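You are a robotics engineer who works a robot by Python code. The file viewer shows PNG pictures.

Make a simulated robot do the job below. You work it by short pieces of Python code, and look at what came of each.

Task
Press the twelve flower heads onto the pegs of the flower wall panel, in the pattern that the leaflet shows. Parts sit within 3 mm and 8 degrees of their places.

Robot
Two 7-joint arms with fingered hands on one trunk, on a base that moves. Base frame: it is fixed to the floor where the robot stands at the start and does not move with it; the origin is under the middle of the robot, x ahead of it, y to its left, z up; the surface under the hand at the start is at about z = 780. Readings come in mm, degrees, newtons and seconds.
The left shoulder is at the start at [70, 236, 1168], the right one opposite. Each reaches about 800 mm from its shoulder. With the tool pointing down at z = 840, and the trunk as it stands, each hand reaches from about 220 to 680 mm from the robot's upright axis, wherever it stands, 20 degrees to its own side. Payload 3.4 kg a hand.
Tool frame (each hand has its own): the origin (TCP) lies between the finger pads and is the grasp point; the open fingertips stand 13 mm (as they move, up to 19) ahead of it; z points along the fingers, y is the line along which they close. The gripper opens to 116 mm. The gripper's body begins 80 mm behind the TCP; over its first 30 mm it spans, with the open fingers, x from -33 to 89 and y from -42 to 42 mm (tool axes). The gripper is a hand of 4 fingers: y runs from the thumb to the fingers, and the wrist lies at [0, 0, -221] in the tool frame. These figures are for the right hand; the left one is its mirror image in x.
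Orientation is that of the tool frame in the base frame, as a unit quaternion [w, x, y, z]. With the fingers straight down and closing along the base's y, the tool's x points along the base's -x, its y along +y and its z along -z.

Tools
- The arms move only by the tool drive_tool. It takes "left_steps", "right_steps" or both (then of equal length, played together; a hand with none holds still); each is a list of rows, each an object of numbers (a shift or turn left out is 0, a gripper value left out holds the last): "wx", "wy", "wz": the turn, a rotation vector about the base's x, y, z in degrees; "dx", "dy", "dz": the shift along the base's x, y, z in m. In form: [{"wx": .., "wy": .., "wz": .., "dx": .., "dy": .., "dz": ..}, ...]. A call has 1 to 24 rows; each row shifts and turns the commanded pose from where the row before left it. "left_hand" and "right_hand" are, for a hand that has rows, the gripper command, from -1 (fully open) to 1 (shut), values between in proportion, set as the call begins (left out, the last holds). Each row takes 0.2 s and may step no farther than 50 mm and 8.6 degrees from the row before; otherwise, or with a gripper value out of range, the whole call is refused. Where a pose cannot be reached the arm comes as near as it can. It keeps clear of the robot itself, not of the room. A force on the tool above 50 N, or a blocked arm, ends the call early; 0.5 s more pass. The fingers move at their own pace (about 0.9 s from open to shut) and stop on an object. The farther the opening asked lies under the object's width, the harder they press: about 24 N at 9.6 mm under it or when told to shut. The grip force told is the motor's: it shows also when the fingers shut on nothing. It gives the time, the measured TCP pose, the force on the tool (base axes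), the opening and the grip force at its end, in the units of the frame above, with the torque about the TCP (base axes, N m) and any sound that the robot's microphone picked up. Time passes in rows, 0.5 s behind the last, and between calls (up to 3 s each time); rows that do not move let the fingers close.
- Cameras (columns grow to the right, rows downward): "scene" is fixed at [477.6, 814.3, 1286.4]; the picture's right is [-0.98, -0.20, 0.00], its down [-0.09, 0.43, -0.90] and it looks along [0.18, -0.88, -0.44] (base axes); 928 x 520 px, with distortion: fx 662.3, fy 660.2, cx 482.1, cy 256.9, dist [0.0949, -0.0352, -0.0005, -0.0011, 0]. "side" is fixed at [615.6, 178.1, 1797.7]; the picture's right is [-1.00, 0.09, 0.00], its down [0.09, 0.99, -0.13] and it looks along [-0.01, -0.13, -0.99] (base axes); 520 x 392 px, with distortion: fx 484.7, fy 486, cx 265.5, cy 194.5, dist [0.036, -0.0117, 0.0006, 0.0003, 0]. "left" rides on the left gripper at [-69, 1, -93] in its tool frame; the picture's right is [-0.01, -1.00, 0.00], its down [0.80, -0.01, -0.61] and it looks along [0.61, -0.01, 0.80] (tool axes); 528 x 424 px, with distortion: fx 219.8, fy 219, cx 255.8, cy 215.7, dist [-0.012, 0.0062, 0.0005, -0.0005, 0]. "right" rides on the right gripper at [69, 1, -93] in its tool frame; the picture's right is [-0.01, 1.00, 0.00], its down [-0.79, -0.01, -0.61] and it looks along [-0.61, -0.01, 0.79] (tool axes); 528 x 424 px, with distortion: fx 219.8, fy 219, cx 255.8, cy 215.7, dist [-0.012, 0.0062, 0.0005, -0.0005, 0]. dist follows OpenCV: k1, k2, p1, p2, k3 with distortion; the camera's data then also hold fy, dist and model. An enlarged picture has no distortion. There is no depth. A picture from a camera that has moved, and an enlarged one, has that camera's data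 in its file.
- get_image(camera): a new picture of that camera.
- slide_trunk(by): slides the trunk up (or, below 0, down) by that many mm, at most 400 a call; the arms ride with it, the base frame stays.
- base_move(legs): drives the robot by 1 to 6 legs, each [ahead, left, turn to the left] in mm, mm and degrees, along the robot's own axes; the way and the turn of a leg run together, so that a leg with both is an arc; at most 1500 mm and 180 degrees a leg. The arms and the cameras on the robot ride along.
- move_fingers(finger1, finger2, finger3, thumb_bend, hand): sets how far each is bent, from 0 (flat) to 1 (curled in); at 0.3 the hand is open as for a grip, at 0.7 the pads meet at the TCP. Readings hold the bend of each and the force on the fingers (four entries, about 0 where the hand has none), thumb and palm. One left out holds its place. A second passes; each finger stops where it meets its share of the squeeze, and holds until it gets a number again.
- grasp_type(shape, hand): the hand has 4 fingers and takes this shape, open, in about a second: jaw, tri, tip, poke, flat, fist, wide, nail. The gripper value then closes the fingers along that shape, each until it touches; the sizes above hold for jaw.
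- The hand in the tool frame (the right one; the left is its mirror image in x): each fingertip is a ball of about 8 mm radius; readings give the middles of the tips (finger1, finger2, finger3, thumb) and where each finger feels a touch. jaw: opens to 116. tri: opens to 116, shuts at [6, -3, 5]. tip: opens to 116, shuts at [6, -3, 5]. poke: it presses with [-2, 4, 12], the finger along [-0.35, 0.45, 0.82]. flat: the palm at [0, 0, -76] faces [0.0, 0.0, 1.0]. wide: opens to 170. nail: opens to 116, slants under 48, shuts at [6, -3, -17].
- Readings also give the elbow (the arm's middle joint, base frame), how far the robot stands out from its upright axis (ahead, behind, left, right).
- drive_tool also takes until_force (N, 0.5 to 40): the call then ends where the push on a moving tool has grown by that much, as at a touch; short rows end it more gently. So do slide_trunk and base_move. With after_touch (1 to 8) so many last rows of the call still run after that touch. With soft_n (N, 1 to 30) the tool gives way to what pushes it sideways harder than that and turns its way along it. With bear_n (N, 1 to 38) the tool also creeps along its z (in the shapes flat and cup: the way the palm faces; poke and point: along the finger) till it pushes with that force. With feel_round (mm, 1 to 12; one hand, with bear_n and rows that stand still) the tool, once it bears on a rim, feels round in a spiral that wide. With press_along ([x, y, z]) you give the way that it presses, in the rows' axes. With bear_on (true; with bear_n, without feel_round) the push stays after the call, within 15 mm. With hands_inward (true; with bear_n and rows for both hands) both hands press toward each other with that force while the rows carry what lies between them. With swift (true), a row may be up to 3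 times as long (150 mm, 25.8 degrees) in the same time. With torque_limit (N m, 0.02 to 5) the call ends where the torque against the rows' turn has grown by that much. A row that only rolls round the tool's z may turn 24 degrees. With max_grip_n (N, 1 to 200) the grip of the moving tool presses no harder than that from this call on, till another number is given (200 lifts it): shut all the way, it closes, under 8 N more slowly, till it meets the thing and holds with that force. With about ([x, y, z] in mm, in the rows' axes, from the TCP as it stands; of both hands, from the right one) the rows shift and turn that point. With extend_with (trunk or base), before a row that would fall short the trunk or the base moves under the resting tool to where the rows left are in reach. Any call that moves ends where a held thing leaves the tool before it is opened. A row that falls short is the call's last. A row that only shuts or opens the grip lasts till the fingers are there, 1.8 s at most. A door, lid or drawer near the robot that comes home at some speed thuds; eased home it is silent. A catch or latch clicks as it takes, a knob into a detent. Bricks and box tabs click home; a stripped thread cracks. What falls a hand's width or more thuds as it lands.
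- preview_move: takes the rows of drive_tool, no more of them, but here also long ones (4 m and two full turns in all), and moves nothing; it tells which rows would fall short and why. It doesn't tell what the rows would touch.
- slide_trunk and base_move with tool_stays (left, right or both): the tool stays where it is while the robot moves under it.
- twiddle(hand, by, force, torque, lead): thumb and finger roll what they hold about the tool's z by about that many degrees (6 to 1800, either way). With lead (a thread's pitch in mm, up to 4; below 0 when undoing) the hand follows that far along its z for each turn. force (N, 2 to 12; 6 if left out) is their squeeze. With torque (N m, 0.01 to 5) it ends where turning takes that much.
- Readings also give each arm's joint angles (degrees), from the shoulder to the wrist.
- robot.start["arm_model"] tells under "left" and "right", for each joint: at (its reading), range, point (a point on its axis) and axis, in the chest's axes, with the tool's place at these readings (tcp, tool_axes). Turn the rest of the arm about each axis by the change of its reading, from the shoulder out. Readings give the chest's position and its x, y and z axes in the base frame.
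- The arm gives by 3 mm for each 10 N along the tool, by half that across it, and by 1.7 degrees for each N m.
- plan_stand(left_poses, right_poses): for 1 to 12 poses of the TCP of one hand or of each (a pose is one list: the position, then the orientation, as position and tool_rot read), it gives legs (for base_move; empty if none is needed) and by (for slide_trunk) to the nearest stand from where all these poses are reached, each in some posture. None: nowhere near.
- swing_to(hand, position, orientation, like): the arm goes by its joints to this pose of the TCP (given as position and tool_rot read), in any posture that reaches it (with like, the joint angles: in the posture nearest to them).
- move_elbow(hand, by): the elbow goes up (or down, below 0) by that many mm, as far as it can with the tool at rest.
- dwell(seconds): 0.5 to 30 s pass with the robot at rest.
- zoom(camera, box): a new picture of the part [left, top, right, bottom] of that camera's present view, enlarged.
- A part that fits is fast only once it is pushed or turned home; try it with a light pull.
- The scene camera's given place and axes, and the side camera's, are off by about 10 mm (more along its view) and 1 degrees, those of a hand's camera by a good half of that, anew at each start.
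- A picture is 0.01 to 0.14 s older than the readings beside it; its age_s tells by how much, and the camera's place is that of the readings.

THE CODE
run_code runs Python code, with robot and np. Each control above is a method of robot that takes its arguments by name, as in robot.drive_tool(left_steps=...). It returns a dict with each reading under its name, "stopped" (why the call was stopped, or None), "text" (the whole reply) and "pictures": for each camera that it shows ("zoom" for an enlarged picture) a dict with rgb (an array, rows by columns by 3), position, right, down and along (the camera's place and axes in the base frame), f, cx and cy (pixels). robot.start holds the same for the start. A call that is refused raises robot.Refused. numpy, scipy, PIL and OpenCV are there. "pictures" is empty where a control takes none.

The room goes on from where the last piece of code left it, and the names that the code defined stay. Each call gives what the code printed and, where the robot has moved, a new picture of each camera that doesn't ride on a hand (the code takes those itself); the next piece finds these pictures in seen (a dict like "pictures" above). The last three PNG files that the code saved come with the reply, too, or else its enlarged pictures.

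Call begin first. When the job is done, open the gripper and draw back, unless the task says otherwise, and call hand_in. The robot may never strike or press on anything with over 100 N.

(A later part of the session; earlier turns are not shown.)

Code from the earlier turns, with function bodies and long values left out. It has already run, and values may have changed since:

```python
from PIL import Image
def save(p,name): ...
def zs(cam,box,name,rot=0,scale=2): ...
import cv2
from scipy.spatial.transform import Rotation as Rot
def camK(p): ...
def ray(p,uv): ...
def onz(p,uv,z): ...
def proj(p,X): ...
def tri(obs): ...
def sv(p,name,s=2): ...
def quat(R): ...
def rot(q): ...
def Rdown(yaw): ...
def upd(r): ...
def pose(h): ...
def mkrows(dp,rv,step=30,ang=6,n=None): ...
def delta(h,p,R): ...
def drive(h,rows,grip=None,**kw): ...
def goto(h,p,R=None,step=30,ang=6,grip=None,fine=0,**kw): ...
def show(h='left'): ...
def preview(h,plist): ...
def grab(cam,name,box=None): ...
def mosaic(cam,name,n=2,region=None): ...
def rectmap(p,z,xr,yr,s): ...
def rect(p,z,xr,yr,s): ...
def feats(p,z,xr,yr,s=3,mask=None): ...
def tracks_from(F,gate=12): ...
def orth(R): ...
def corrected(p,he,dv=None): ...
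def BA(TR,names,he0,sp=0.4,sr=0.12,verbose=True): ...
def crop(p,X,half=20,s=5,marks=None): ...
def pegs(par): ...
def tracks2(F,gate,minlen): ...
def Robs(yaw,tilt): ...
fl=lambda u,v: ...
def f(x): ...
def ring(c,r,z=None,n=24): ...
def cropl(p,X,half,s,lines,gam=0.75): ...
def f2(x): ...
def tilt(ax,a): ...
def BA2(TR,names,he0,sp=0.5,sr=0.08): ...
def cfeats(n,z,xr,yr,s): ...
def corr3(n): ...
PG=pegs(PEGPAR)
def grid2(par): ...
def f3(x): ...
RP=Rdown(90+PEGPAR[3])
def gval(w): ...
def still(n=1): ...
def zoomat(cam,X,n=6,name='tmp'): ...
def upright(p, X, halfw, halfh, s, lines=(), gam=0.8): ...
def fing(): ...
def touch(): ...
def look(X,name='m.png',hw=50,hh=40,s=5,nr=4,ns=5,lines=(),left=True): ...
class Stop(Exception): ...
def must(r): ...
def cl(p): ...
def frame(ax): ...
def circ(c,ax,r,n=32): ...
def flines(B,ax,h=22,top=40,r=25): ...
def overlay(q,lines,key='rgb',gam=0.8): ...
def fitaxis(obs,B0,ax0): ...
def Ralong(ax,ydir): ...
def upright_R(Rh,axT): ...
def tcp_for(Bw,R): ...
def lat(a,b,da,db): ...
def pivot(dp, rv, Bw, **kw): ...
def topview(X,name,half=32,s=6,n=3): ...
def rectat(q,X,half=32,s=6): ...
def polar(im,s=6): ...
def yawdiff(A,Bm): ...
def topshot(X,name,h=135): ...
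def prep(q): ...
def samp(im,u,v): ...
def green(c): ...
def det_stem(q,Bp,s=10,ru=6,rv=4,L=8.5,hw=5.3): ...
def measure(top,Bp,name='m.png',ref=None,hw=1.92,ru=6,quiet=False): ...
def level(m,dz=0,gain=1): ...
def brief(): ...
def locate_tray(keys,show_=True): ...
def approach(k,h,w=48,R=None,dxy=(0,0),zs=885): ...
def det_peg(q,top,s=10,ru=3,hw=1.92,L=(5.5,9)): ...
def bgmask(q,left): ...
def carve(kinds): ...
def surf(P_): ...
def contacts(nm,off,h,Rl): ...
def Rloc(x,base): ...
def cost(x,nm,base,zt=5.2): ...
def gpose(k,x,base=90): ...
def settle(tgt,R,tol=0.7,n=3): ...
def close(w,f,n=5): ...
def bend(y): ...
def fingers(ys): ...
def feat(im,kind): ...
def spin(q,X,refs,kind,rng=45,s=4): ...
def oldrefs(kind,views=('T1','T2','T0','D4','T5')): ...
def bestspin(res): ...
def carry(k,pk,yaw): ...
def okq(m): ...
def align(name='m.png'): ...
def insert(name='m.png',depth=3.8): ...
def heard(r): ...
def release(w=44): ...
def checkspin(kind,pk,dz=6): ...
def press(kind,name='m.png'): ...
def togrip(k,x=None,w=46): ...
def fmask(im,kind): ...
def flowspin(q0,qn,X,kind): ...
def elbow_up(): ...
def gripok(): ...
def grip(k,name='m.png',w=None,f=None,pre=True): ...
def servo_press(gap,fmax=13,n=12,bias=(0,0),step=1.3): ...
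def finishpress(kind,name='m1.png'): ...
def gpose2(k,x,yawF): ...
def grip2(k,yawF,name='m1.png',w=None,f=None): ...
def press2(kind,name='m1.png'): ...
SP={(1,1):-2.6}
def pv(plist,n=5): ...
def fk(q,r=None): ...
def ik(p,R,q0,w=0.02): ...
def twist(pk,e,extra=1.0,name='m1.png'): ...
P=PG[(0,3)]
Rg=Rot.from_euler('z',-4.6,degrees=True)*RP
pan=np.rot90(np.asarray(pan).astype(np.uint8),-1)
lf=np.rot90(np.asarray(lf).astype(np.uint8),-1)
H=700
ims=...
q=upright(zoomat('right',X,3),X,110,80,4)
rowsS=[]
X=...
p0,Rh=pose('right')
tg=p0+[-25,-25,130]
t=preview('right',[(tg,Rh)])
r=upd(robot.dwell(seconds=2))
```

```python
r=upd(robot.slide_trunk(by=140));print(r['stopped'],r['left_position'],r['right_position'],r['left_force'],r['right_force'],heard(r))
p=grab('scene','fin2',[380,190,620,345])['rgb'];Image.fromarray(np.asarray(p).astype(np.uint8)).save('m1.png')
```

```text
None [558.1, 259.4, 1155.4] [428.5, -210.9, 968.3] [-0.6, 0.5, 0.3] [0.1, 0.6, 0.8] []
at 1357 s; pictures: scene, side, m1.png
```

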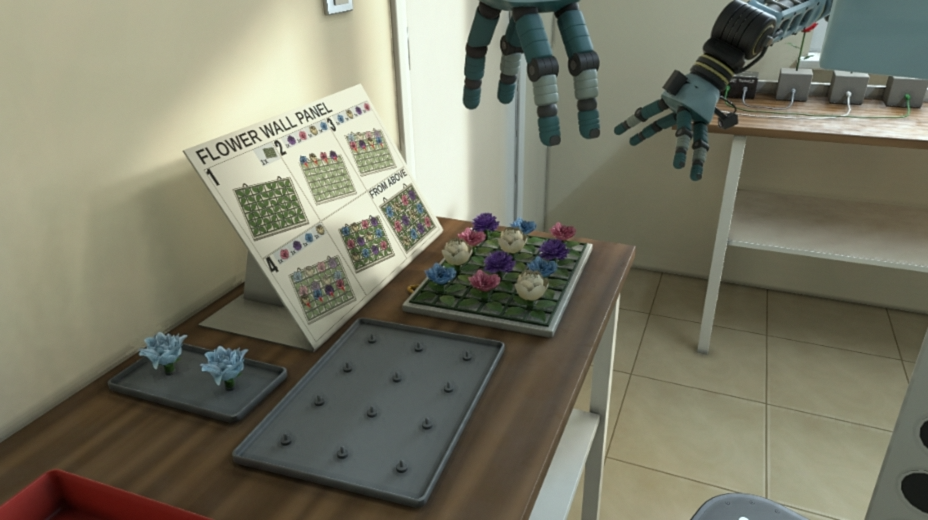

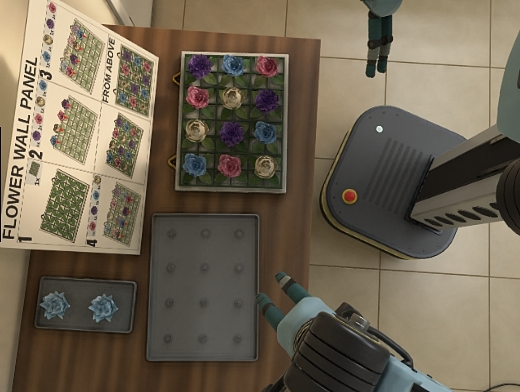

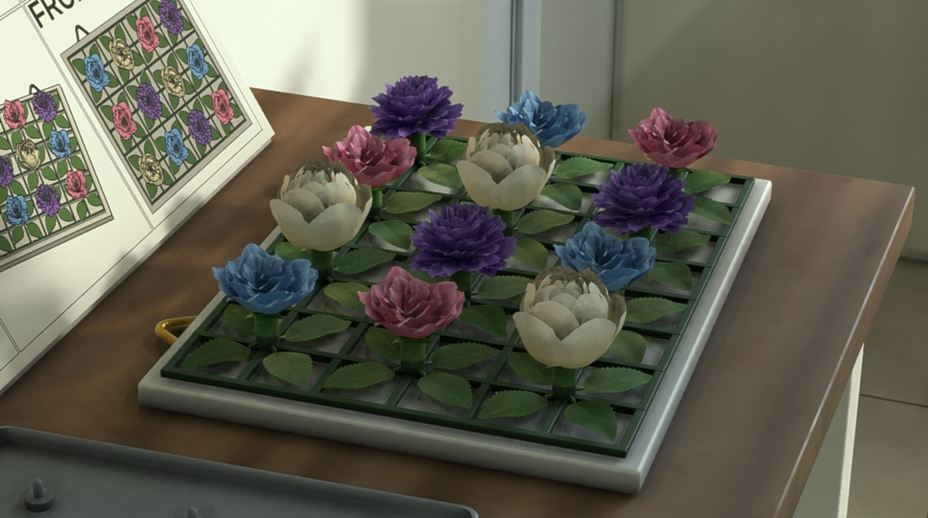

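Request:
hand_in()

```text
Handed in.
```

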